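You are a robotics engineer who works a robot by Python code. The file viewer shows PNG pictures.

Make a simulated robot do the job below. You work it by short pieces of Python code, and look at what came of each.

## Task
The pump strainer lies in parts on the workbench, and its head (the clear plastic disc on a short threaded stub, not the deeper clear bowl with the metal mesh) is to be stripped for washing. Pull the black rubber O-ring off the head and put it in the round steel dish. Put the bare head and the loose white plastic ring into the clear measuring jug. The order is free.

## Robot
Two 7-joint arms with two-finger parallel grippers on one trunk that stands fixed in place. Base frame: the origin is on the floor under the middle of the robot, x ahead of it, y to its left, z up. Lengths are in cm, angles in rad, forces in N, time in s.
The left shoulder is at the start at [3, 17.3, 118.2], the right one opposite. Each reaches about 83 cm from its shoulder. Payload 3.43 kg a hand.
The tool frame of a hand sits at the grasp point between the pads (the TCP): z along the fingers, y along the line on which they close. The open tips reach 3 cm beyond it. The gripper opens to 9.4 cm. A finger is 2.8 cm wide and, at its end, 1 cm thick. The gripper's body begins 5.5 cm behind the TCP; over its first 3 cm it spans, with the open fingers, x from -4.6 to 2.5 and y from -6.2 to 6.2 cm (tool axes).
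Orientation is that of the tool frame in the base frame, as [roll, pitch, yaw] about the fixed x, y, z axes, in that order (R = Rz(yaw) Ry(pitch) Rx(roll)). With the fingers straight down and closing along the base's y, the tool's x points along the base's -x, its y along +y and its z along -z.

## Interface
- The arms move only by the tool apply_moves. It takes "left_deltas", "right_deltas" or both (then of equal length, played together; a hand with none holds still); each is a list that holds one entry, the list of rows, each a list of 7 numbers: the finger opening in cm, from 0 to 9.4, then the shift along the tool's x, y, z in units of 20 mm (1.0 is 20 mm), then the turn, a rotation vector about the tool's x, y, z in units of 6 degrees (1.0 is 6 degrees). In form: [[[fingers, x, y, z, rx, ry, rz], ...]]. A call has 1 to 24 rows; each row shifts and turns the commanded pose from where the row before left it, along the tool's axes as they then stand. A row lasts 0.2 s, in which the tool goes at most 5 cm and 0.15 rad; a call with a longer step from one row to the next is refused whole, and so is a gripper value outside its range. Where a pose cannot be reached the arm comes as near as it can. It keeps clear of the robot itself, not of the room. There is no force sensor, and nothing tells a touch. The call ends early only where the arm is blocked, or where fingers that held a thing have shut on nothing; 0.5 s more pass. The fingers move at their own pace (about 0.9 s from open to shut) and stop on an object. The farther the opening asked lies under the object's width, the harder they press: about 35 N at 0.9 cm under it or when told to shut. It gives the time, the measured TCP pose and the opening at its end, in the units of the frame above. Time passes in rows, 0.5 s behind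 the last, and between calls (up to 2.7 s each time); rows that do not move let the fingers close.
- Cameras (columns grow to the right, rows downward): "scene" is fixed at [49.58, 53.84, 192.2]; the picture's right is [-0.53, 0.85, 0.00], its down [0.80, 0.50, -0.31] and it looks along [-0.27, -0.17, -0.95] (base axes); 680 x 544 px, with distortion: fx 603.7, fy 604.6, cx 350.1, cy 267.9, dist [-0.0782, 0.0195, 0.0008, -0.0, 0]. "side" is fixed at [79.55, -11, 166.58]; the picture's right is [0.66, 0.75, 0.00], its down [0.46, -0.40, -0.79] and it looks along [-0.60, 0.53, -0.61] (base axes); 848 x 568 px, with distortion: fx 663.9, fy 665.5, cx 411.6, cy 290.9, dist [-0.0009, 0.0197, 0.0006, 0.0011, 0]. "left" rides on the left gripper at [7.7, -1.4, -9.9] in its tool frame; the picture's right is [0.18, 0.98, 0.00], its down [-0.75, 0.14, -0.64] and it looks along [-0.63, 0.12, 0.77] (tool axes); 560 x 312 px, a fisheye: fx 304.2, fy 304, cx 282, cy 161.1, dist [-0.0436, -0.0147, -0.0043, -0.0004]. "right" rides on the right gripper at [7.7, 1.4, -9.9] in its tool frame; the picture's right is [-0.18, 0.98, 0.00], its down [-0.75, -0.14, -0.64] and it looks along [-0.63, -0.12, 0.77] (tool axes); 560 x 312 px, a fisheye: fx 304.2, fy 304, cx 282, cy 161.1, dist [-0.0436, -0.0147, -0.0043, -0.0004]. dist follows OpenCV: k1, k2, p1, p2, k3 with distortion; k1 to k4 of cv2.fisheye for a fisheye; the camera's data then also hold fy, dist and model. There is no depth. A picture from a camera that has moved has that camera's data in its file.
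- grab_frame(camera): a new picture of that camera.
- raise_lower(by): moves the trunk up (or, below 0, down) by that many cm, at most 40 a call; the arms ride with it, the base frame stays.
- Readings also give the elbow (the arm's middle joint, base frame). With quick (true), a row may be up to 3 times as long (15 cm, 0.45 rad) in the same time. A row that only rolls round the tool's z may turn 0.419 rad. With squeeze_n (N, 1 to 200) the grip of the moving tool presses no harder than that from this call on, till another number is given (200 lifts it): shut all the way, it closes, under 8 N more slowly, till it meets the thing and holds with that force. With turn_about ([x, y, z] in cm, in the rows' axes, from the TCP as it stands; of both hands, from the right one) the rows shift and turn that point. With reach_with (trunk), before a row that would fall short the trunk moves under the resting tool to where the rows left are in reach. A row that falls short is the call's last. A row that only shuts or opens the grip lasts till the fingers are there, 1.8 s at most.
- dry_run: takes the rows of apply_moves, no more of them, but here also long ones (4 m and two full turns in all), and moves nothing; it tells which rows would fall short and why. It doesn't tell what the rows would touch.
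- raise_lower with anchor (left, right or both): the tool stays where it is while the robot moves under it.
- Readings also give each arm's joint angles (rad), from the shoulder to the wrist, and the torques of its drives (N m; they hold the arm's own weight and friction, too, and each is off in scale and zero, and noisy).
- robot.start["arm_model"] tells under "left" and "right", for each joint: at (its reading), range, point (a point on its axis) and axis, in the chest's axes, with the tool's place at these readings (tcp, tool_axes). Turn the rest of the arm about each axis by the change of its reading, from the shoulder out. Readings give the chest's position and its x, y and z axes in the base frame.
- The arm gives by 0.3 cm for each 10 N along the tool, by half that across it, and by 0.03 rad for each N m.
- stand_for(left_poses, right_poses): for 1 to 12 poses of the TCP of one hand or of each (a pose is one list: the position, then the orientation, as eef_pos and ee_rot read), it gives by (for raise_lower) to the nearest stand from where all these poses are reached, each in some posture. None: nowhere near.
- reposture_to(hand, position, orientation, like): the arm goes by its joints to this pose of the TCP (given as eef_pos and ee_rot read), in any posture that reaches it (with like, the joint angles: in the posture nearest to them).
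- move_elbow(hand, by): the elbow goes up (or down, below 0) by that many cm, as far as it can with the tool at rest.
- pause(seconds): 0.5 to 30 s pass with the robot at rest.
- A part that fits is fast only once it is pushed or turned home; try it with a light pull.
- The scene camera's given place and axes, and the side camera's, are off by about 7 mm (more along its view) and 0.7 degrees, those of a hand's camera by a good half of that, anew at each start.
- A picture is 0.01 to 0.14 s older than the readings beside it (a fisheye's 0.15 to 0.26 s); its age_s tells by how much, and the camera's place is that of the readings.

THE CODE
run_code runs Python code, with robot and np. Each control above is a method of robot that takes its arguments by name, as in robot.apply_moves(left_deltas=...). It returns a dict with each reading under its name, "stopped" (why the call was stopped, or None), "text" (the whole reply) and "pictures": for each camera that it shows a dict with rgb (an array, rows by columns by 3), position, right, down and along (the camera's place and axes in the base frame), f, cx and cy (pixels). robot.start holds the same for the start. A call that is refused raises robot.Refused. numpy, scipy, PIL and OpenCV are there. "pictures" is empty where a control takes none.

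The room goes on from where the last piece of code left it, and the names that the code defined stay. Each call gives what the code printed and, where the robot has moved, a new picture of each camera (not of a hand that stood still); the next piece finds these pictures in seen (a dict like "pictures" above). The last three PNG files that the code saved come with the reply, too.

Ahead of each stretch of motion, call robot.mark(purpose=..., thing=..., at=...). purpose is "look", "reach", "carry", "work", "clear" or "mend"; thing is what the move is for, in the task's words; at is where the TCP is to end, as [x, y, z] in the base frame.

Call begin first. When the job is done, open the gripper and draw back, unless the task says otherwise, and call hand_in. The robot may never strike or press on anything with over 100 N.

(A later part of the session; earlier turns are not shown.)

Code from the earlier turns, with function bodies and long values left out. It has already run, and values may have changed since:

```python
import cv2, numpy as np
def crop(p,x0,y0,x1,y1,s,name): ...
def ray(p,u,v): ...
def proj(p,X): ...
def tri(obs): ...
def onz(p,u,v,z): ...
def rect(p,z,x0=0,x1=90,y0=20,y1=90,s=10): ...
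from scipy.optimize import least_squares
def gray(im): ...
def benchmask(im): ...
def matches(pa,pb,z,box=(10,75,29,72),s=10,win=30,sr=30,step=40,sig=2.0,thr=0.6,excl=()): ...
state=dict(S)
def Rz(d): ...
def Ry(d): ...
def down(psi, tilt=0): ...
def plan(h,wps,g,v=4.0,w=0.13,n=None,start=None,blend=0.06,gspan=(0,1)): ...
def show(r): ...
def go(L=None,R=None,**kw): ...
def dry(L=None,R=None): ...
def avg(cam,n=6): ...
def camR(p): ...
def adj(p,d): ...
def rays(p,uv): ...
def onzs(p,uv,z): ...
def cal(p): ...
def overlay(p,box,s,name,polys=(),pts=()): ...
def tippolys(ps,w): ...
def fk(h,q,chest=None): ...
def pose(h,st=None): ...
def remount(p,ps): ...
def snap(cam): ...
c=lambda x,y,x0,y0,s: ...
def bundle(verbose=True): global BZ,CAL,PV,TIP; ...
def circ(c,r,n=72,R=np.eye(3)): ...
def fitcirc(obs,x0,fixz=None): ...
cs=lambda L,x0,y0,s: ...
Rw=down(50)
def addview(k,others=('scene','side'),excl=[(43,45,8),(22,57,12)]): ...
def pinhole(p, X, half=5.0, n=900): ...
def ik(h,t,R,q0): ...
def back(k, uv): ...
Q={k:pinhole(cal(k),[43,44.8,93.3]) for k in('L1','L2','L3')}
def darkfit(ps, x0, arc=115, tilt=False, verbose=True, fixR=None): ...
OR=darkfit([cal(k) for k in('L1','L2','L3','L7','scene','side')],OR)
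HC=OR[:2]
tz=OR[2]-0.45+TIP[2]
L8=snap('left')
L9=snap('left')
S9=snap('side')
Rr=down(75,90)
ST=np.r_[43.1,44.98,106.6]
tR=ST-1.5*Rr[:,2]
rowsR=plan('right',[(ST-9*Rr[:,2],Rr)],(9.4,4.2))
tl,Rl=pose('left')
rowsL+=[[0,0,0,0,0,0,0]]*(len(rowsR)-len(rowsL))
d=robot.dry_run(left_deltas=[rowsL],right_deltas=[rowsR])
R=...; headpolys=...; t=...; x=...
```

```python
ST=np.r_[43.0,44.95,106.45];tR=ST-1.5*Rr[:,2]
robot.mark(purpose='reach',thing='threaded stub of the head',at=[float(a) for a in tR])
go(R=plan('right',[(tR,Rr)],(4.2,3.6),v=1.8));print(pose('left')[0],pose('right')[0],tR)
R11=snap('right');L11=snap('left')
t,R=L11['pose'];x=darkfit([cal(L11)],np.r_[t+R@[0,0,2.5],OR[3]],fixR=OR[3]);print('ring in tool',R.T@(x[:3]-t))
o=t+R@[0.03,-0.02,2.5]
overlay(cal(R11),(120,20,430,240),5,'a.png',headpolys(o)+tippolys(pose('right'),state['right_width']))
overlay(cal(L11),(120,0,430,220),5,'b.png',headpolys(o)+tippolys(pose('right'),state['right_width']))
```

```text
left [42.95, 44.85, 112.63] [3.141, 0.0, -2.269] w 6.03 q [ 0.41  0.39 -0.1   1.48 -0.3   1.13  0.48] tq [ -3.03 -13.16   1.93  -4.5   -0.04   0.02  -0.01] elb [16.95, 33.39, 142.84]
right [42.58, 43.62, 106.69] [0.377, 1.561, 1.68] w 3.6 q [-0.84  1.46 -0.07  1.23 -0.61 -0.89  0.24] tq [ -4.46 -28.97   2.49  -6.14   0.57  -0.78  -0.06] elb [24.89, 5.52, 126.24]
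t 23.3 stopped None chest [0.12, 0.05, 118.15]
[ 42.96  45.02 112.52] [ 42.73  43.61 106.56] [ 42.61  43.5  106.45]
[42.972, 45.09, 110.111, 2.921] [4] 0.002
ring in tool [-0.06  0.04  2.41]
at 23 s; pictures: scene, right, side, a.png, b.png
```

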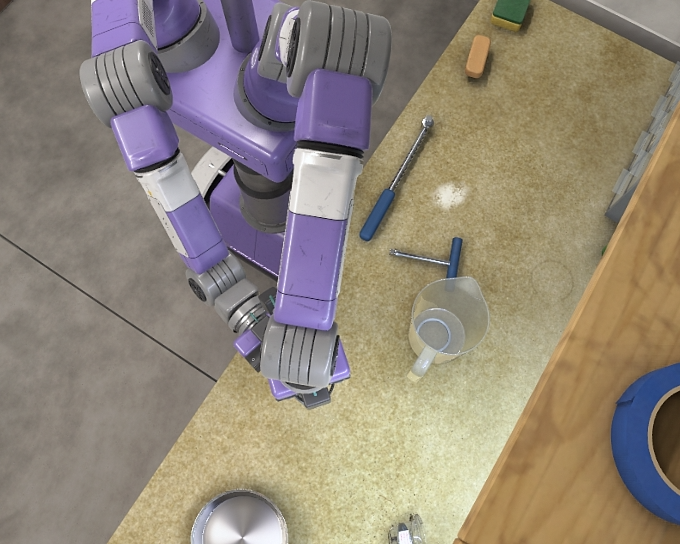

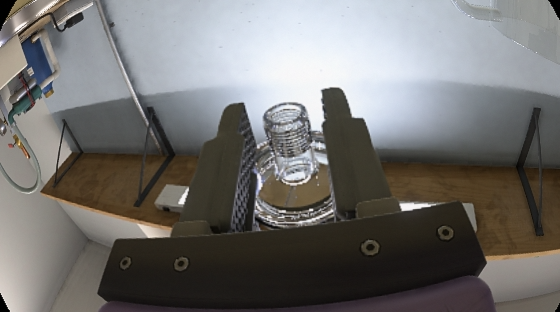

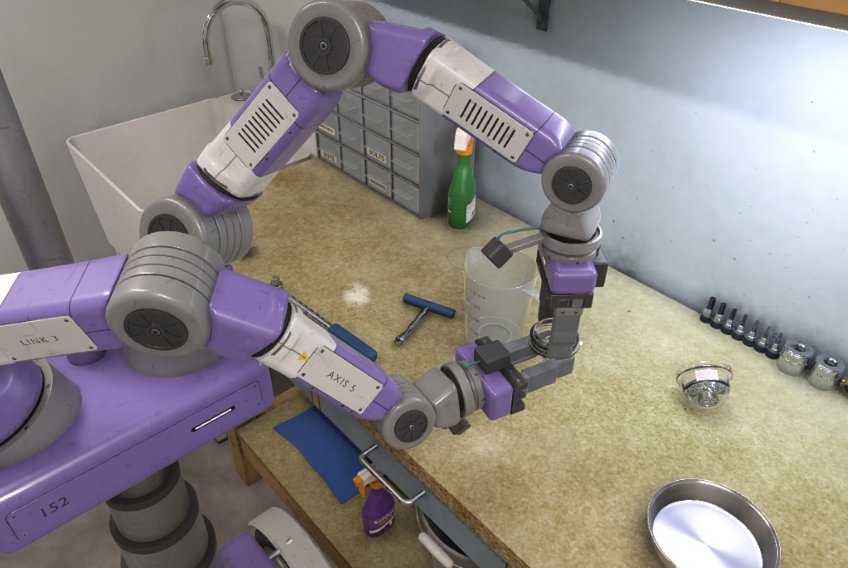

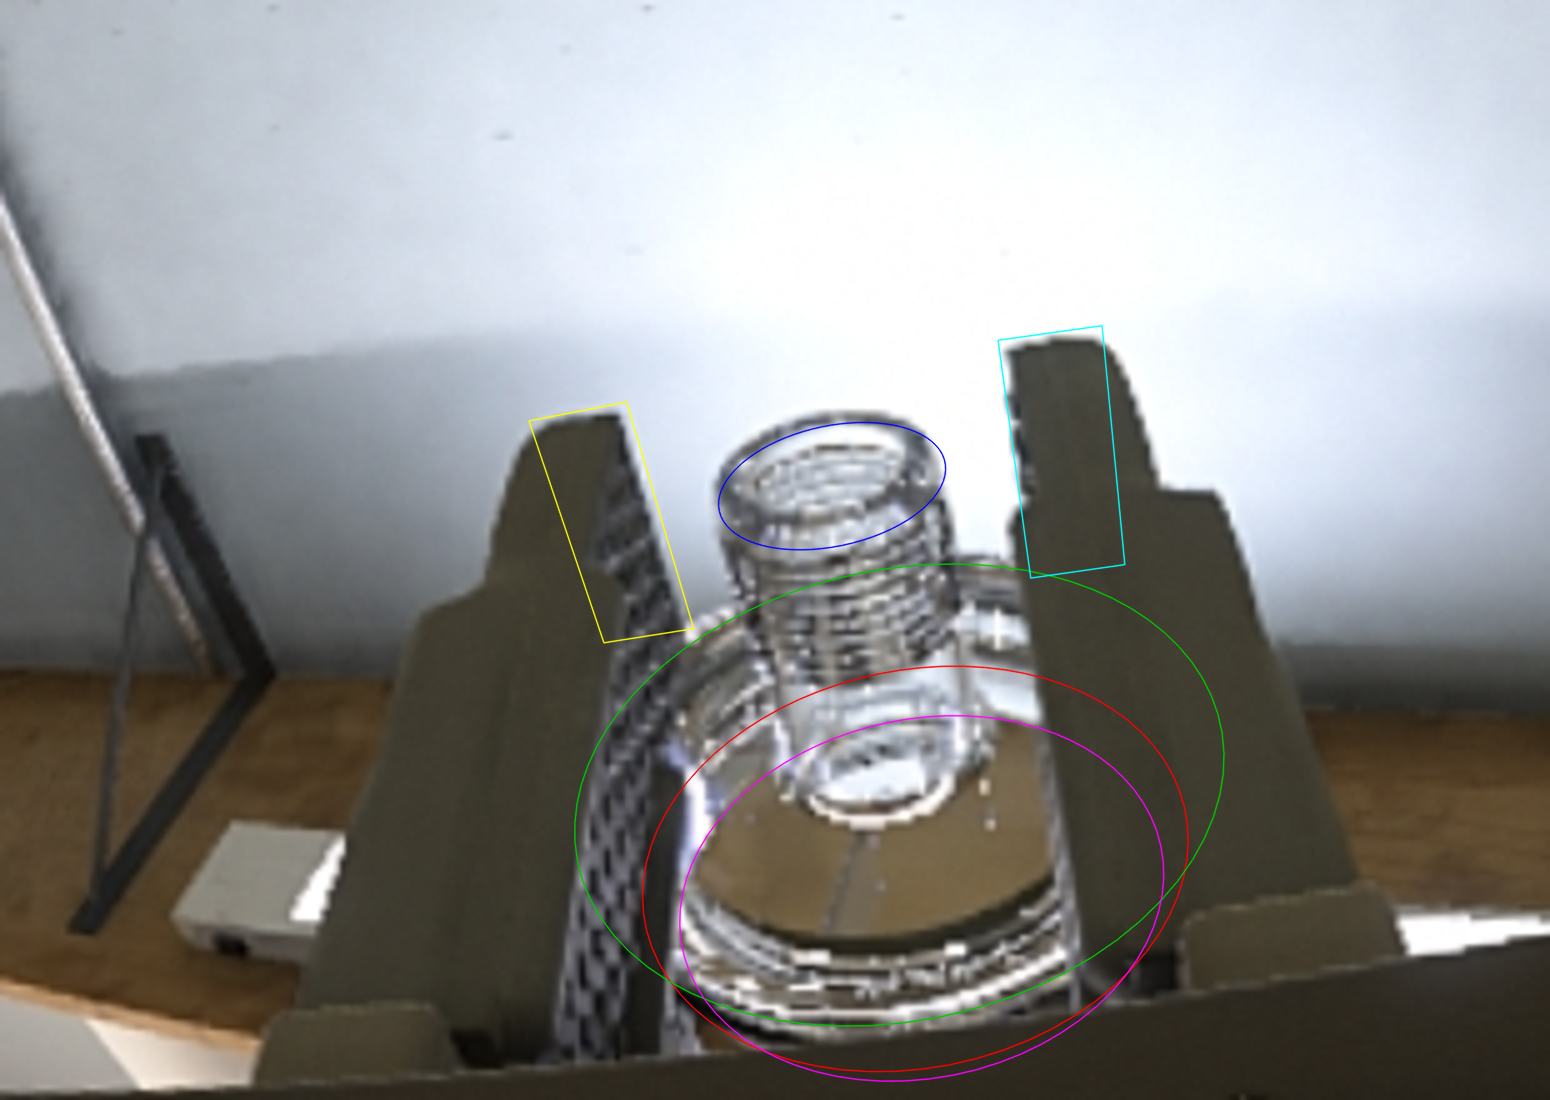

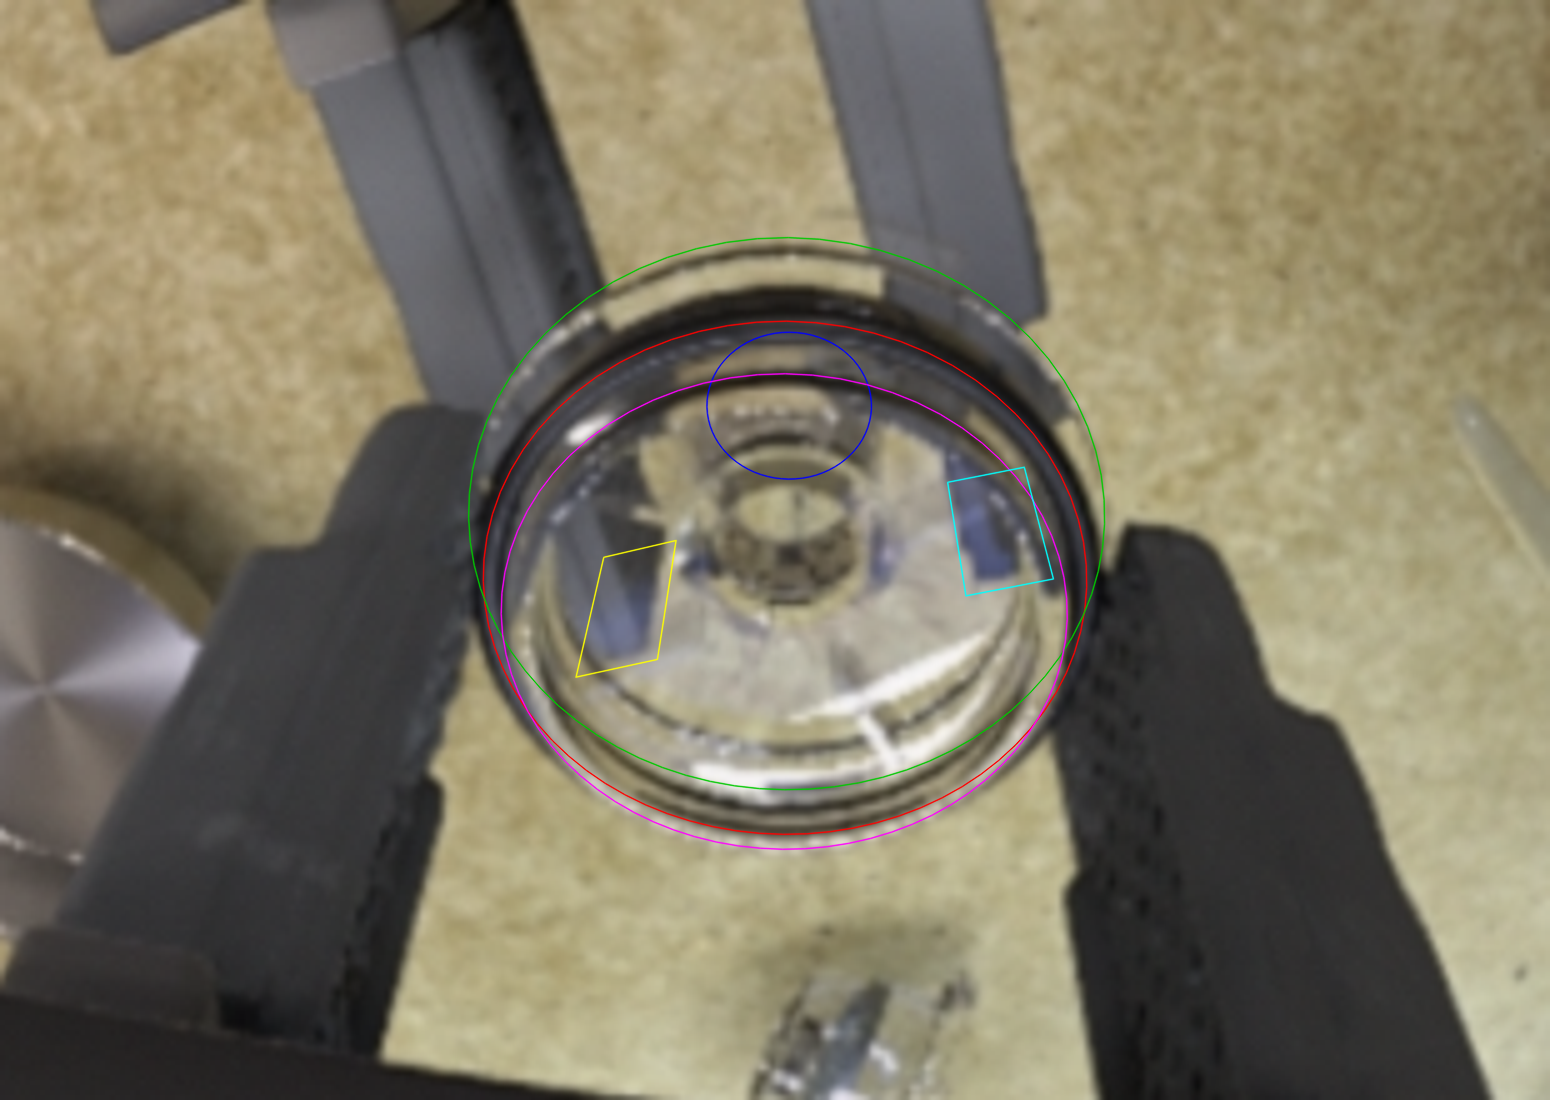

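```python
go(R=[[3.0,0,0.05,0,0,0,0],[0,0,0,0,0,0,0]],squeeze_n=35)
R12=snap('right');L12=snap('left')
if 1.6<state['right_width']<2.4 and state['left_width']>5.8:
    tl,Rl=pose('left')
    robot.mark(purpose='work',thing='black rubber O-ring',at=[float(a) for a in tl+[0,0,2.2]])
    go(plan('left',[(tl+[0,0,2.2],Rl)],0,v=0.3));print(pose('left')[0],pose('right')[0])
R13=snap('right');L13=snap('left');S13=snap('side')
crop(L13,120,0,430,220,4,'a.png');crop(R13,120,20,430,240,4,'b.png');crop(S13,500,280,610,390,9,'c.png')
```

```text
left [42.88, 45.05, 113.03] [-3.14, 0.002, -2.27] w 6.03 q [ 0.4   0.38 -0.1   1.47 -0.3   1.14  0.48] tq [ -2.54 -10.1    1.52  -2.86  -0.06  -0.19   0.02] elb [16.87, 32.9, 142.78]
right [42.49, 43.59, 106.39] [2.667, 1.563, -2.31] w 1.94 q [-0.84  1.46 -0.07  1.24 -0.61 -0.87  0.24] tq [ -5.57 -38.94   4.6   -9.56   0.91  -2.19  -0.07] elb [24.84, 5.09, 126.64]
t 24.8 stopped None chest [0.11, 0.05, 118.15]
left [42.92, 45.13, 114.82] [-3.139, 0.003, -2.268] w 3.46 q [ 0.39  0.37 -0.1   1.43 -0.29  1.19  0.48] tq [ -2.87 -12.94   1.96  -4.44   0.    -0.1   -0.04] elb [16.83, 33.07, 143.17]
right [42.53, 43.6, 106.72] [1.509, 1.567, 2.816] w 1.94 q [-0.84  1.45 -0.07  1.23 -0.61 -0.88  0.24] tq [ -4.03 -30.25   2.35  -5.91   0.46  -0.87  -0.07] elb [25.23, 5.32, 126.31]
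t 27.3 stopped stopped in row 10 (left hand): the held thing left the tool; the commanded pose is now the measured one chest [0.11, 0.05, 118.15]
[ 43.04  45.16 114.83] [ 42.57  43.7  106.72]
at 27 s; pictures: scene, right, left, side, a.png, b.png, c.png
```

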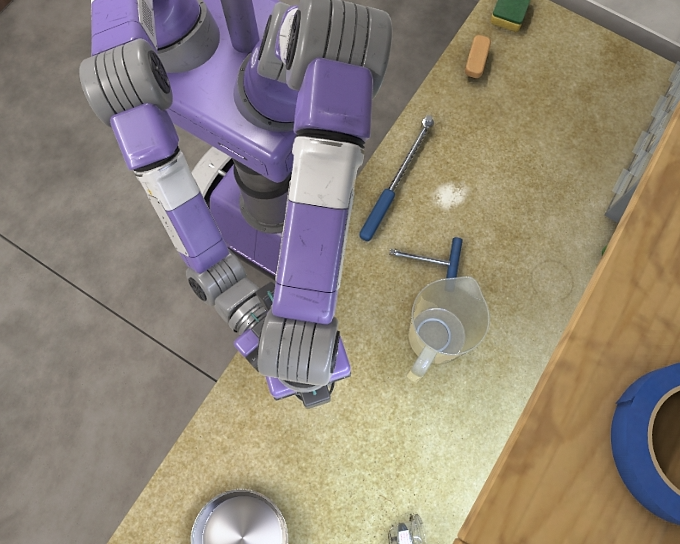

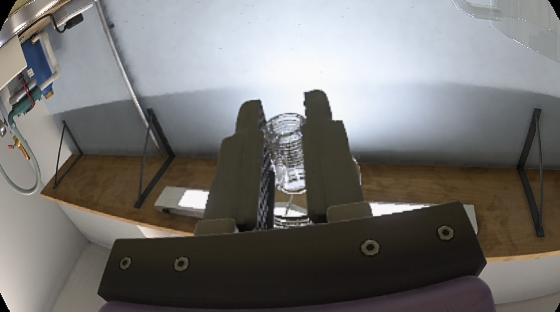

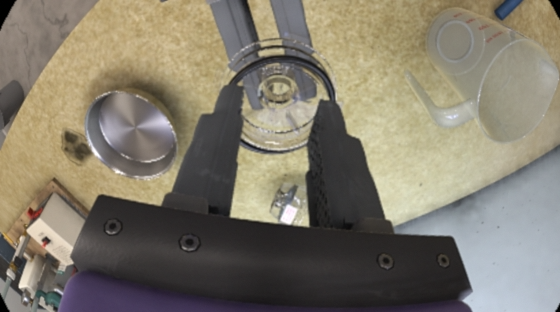

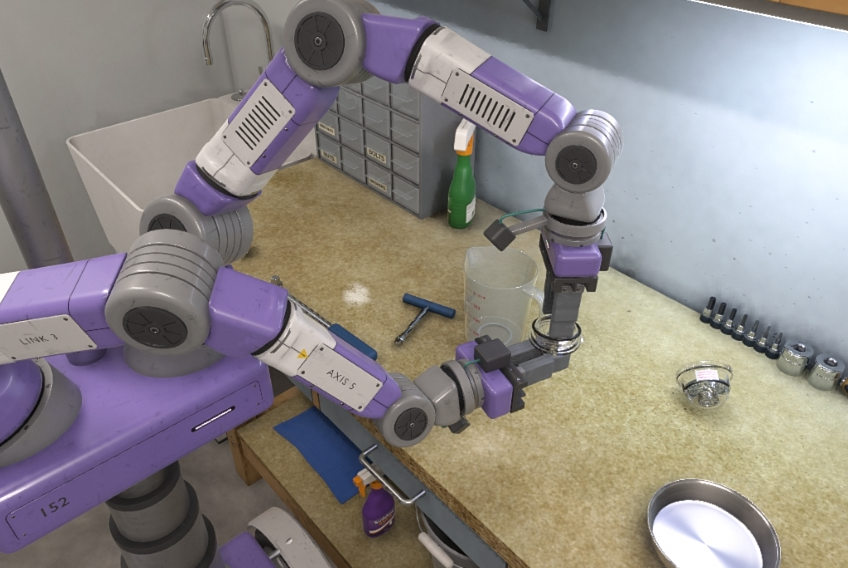

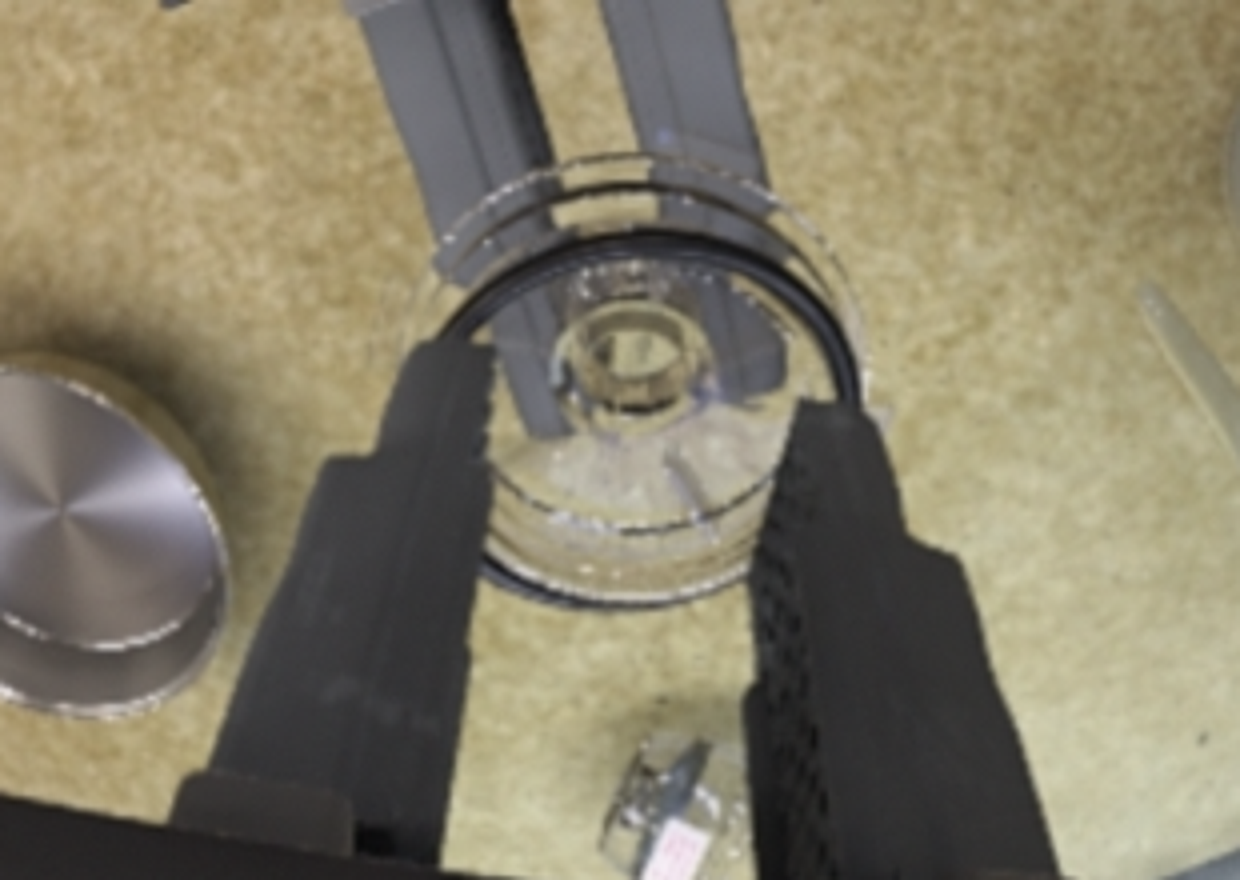

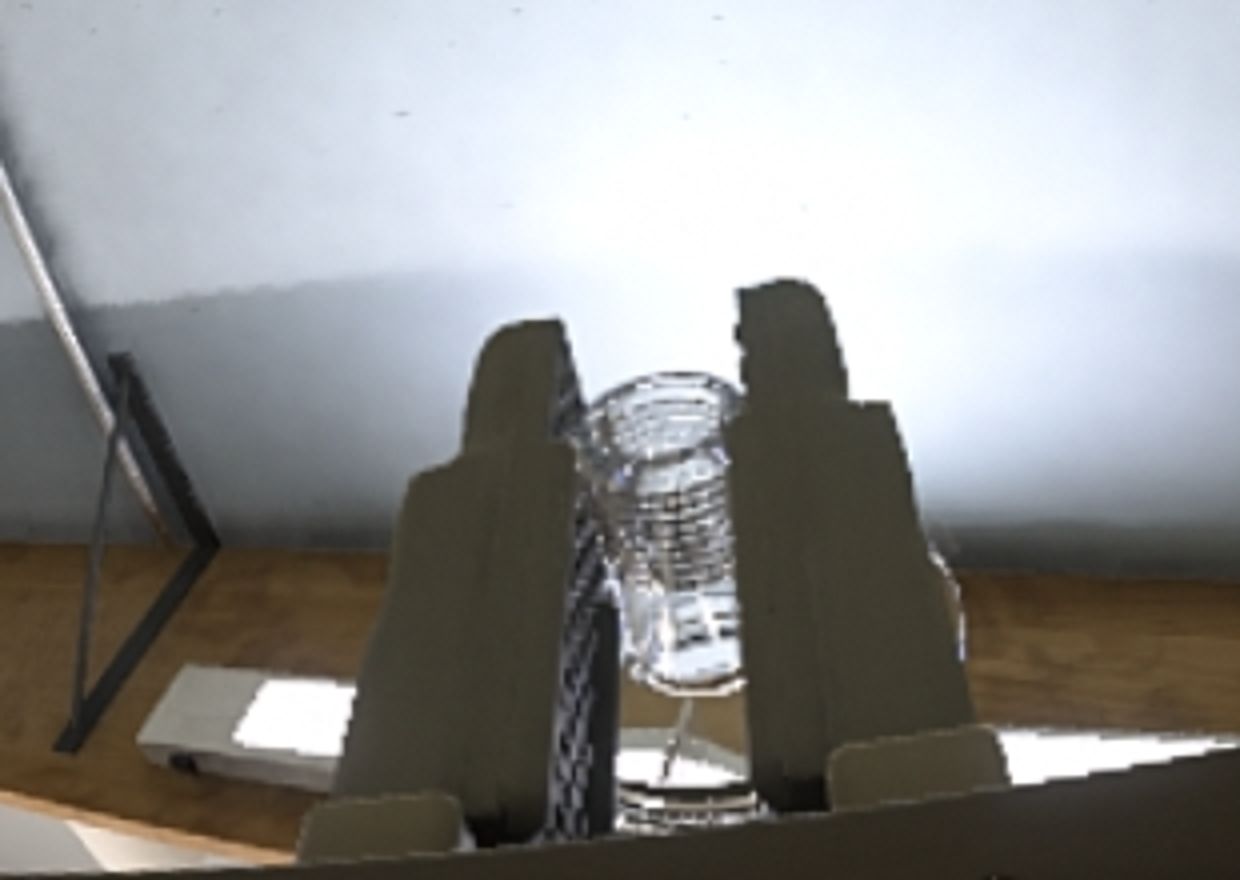

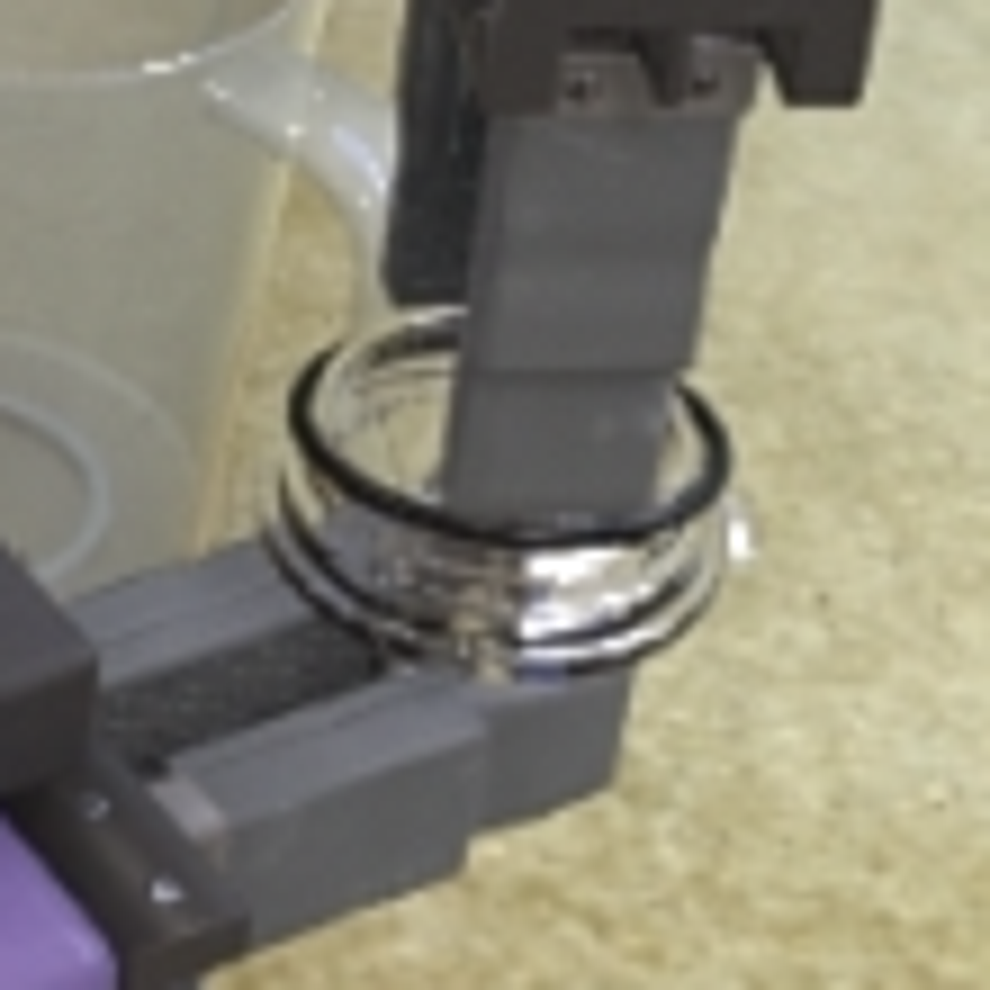

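```python
L14=snap('left');S14=snap('side');R14=snap('right')
crop(L12,120,0,430,220,4,'a.png');crop(L14,180,20,380,180,7,'b.png');crop(S14,520,300,595,365,14,'c.png')
```

```text
at 28 s; pictures: a.png, b.png, c.png
```

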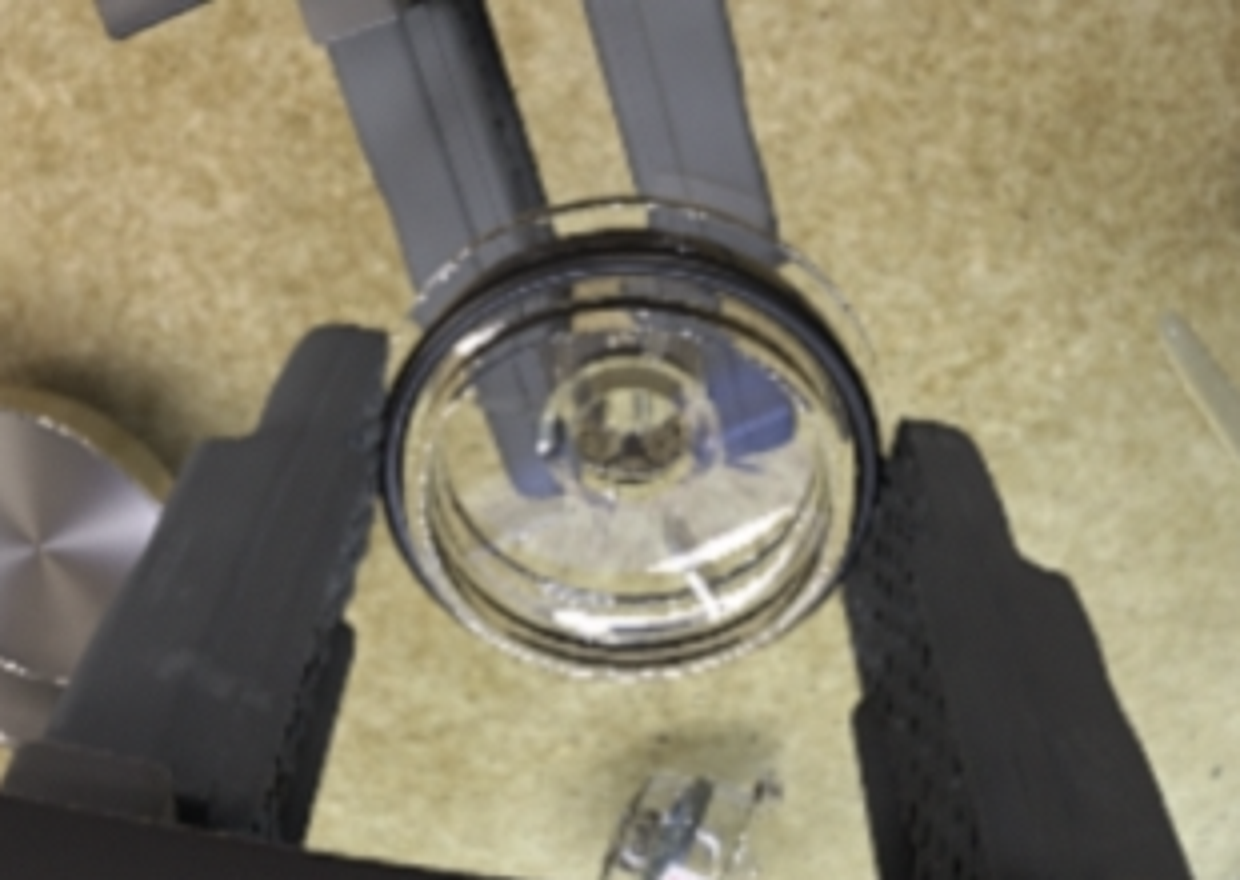

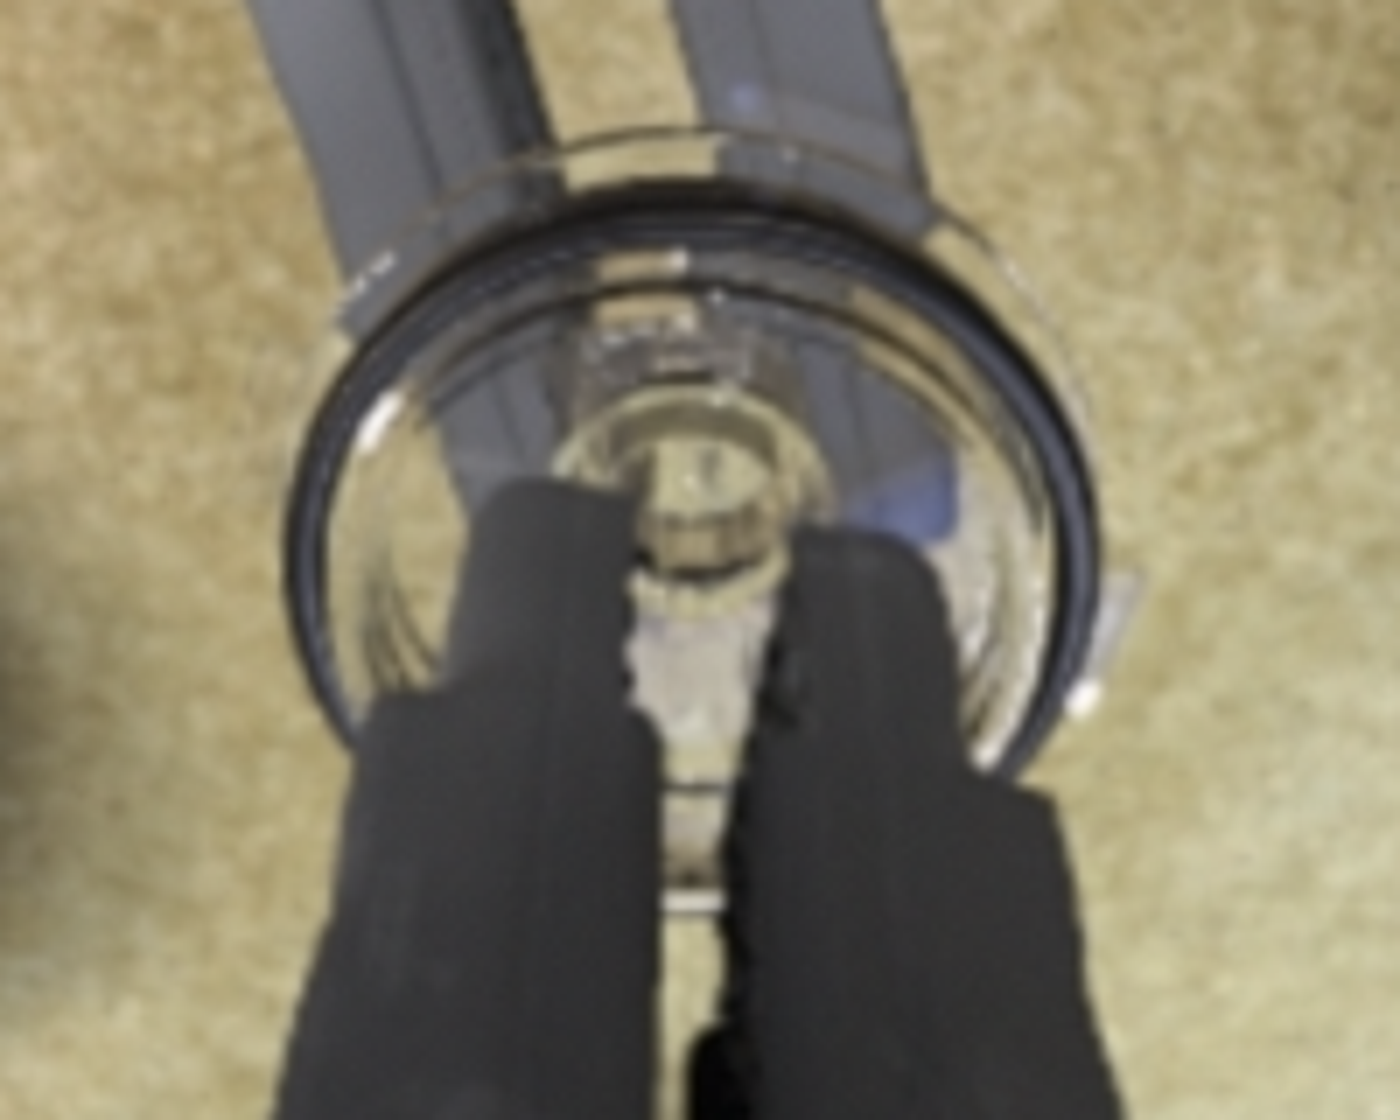

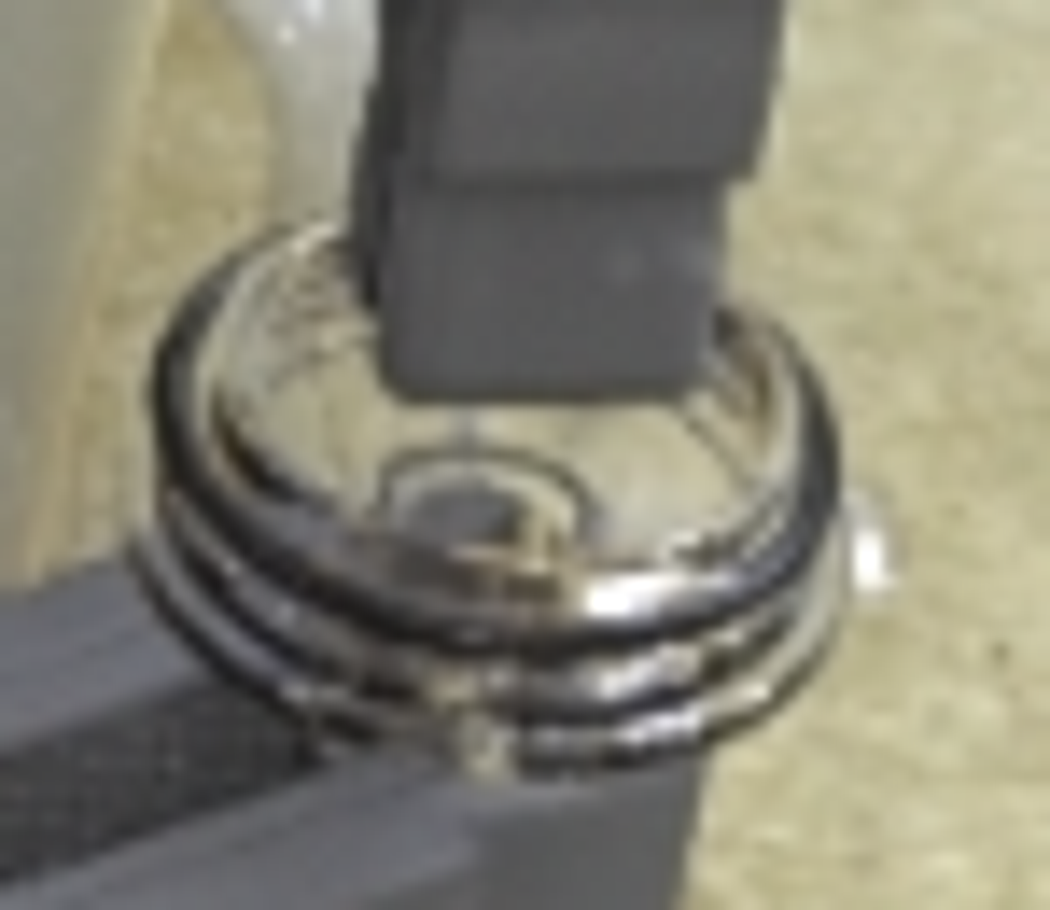

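```python
def fittilt(obs,x0,R0=2.92):
    def f(x):
        n=np.array([x[3],x[4],1.]);n/=np.linalg.norm(n);r=[]
        for p,uv in obs:
            d=rays(p,uv);o=np.array(p['position']);X=o+d*(((x[:3]-o)@n)/(d@n))[:,None];r.append(np.linalg.norm(X-x[:3],axis=1)-R0)
        return np.concatenate(r)
    s=least_squares(f,np.r_[x0,0,0]);print(s.x[:3],'tilt deg',np.degrees(s.x[3:]),'rms',np.sqrt(np.mean(s.fun**2)).round(3));return s.x
print('before');fittilt([(cal(L13),cs([(450,337),(500,290),(570,255),(650,243),(730,260),(800,307),(842,370),(490,567),(560,598),(620,605)],120,0,4)),(cal(S13),cs([(325,360),(297,410),(320,465),(390,508),(470,532),(560,540),(650,528),(712,480),(718,440),(690,395)],500,280,9))],[43,45,111.3])
print('now');xn=fittilt([(cal(L14),cs([(340,730),(305,580),(325,440),(400,335),(520,255),(680,222),(850,262),(980,355),(1060,480),(1078,580),(1060,690),(1020,765)],180,20,7)),(cal(S14),cs([(200,320),(172,400),(215,510),(320,595),(430,630),(540,643),(680,625),(790,560),(820,480)],520,300,14))],[43,45,110.7])
L15=snap('left');S15=snap('side');R15=snap('right');C15=snap('scene')
x=darkfit([cal(L15),cal(S15)],np.r_[xn[:3],2.92],fixR=2.921);t,R=L15['pose'];print(R.T@(x[:3]-t))
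x=darkfit([cal(L15)],np.r_[xn[:3],2.92],fixR=2.921);print(R.T@(x[:3]-t))
overlay(cal(L15),(180,20,380,180),7,'a.png',headpolys(x))
overlay(cal(S15),(520,300,595,365),14,'b.png',headpolys(x))
o=OR[:3]
overlay(Q['L3'],(100,150,820,750),2,'c.png',[circ(o,2.92),circ(o-[0,0,0.85],3.3),circ(o-[0,0,1.15],3.3),circ(o+[0,0,.6],2.67),circ(o-[0,0,.85],2.92)])
```

```text
before
[ 42.99  45.34 110.98] tilt deg [-5.39  7.11] rms 0.099
now
[ 43.02  45.14 110.82] tilt deg [ 0.59 -5.13] rms 0.033
[42.965, 45.118, 110.617, 2.921] [31, 28] 0.036
[0.09 0.04 4.21]
[42.974, 45.131, 110.76, 2.921] [29] 0.021
[0.07 0.04 4.07]
at 28 s; pictures: a.png, b.png, c.png
```

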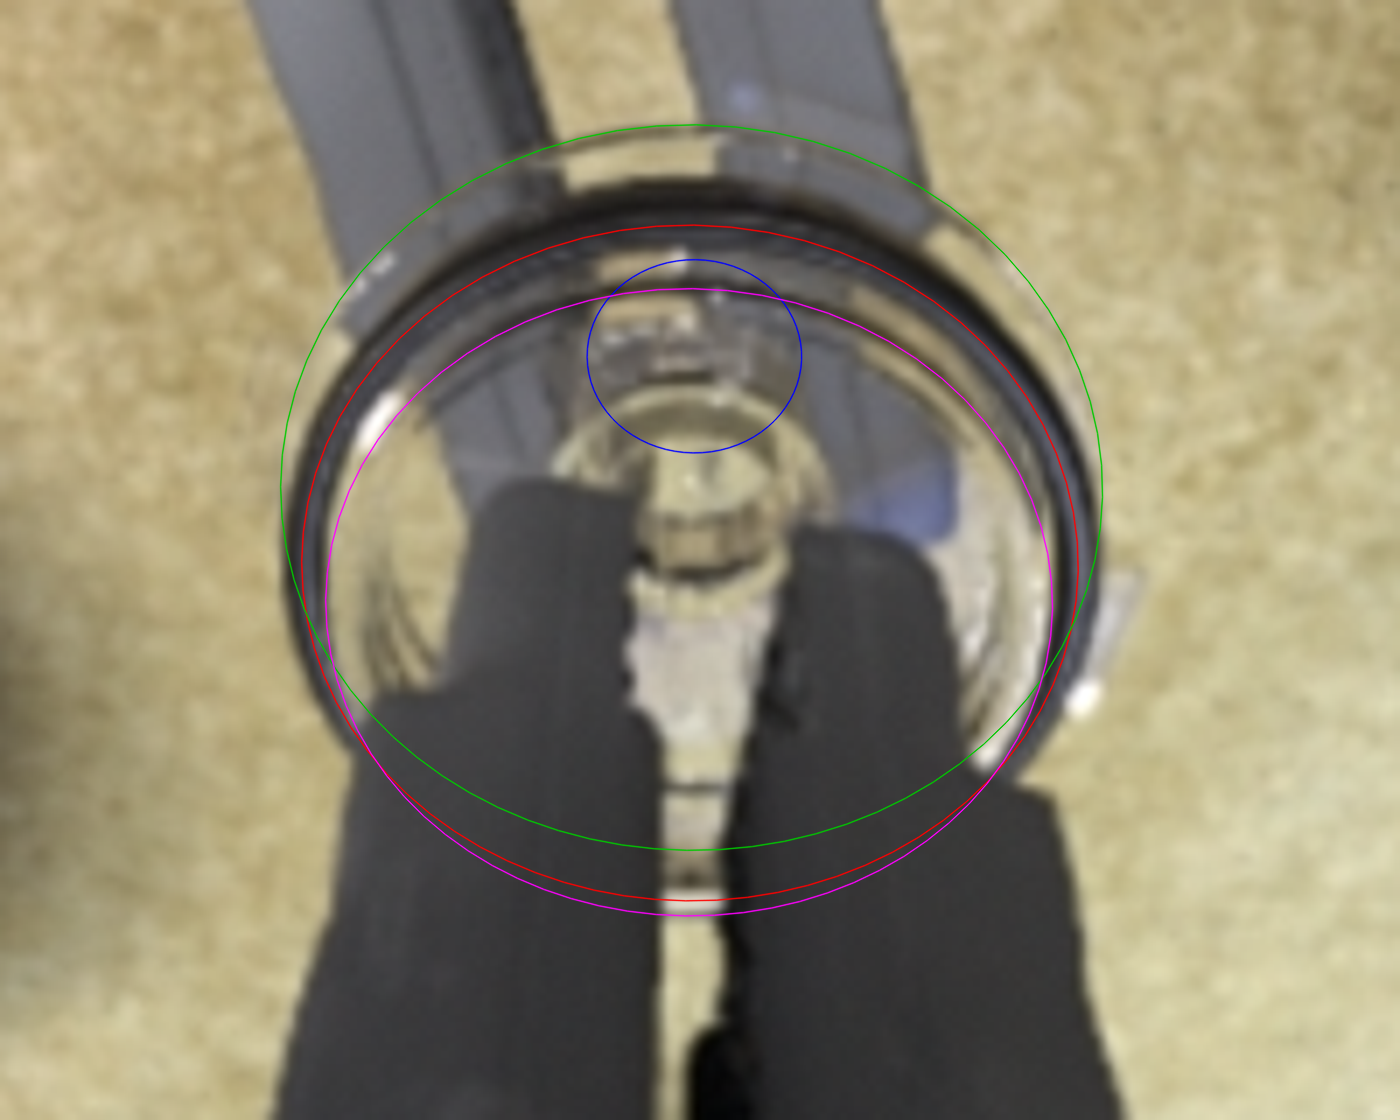

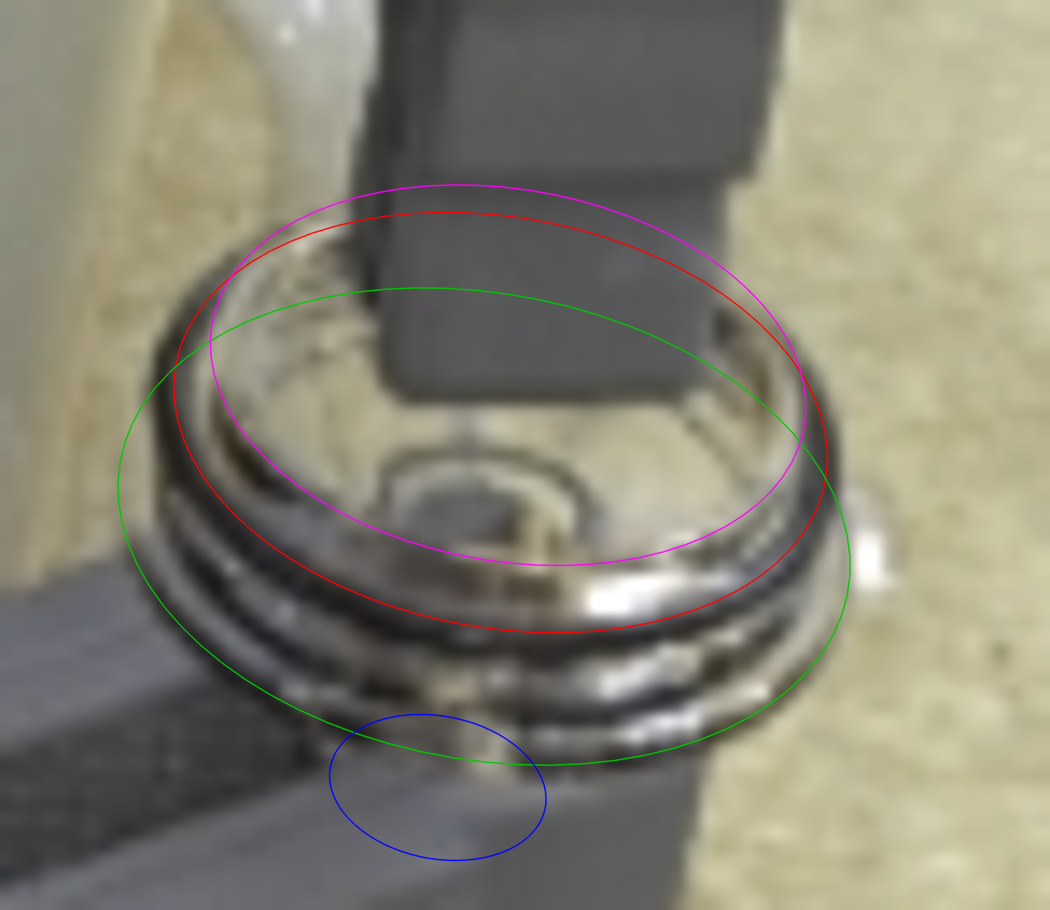

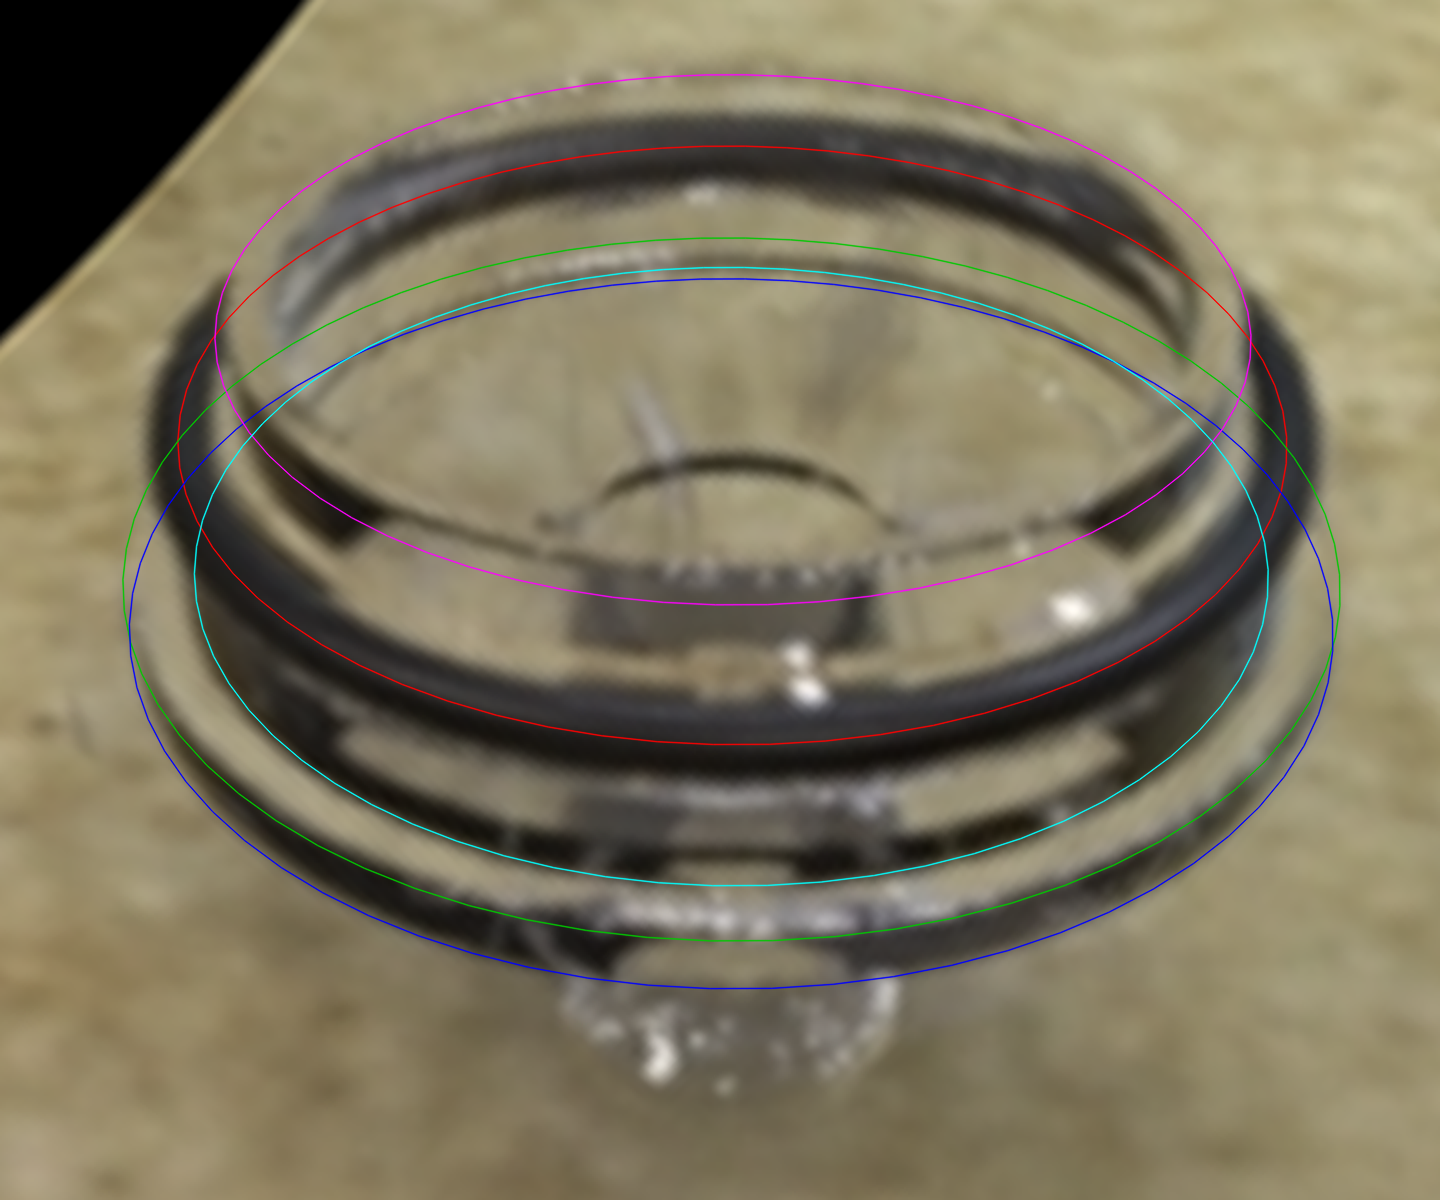

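```python
tl,Rl=pose('left');tg=np.array([42.97,45.12,112.85])
robot.mark(purpose='mend',thing='black rubber O-ring',at=[float(a) for a in tg])
go([[7.0,0,0,0,0,0,0]]+plan('left',[(tg,Rl)],7.0,v=0.8));print(pose('left')[0],pose('right')[0])
L16=snap('left');S16=snap('side')
x=darkfit([cal(L16)],np.r_[42.97,45.12,110.7,2.92],fixR=2.921);t,R=L16['pose'];print(R.T@(x[:3]-t))
overlay(cal(L16),(120,10,430,230),5,'a.png',headpolys([42.965,45.118,110.62]));crop(S16,500,280,610,390,9,'b.png')
```

```text
left [42.83, 45.01, 112.89] [-3.14, 0.003, -2.265] w 7.02 q [ 0.4   0.38 -0.11  1.47 -0.29  1.13  0.48] tq [ -3.03 -12.82   2.06  -4.35  -0.07  -0.09   0.03] elb [16.9, 33.29, 142.86]
right [42.53, 43.61, 106.73] [1.486, 1.566, 2.792] w 1.94 q [-0.84  1.45 -0.07  1.23 -0.61 -0.88  0.24] tq [ -3.84 -30.01   2.65  -6.03   0.49  -0.88  -0.07] elb [25.23, 5.32, 126.31]
t 30.8 stopped None chest [0.11, 0.06, 118.15]
[ 42.97  45.04 112.91] [ 42.57  43.71 106.72]
[43.001, 44.986, 110.732, 2.921] [30] 0.023
[ 0.03 -0.05  2.18]
at 31 s; pictures: scene, left, side, a.png, b.png
```

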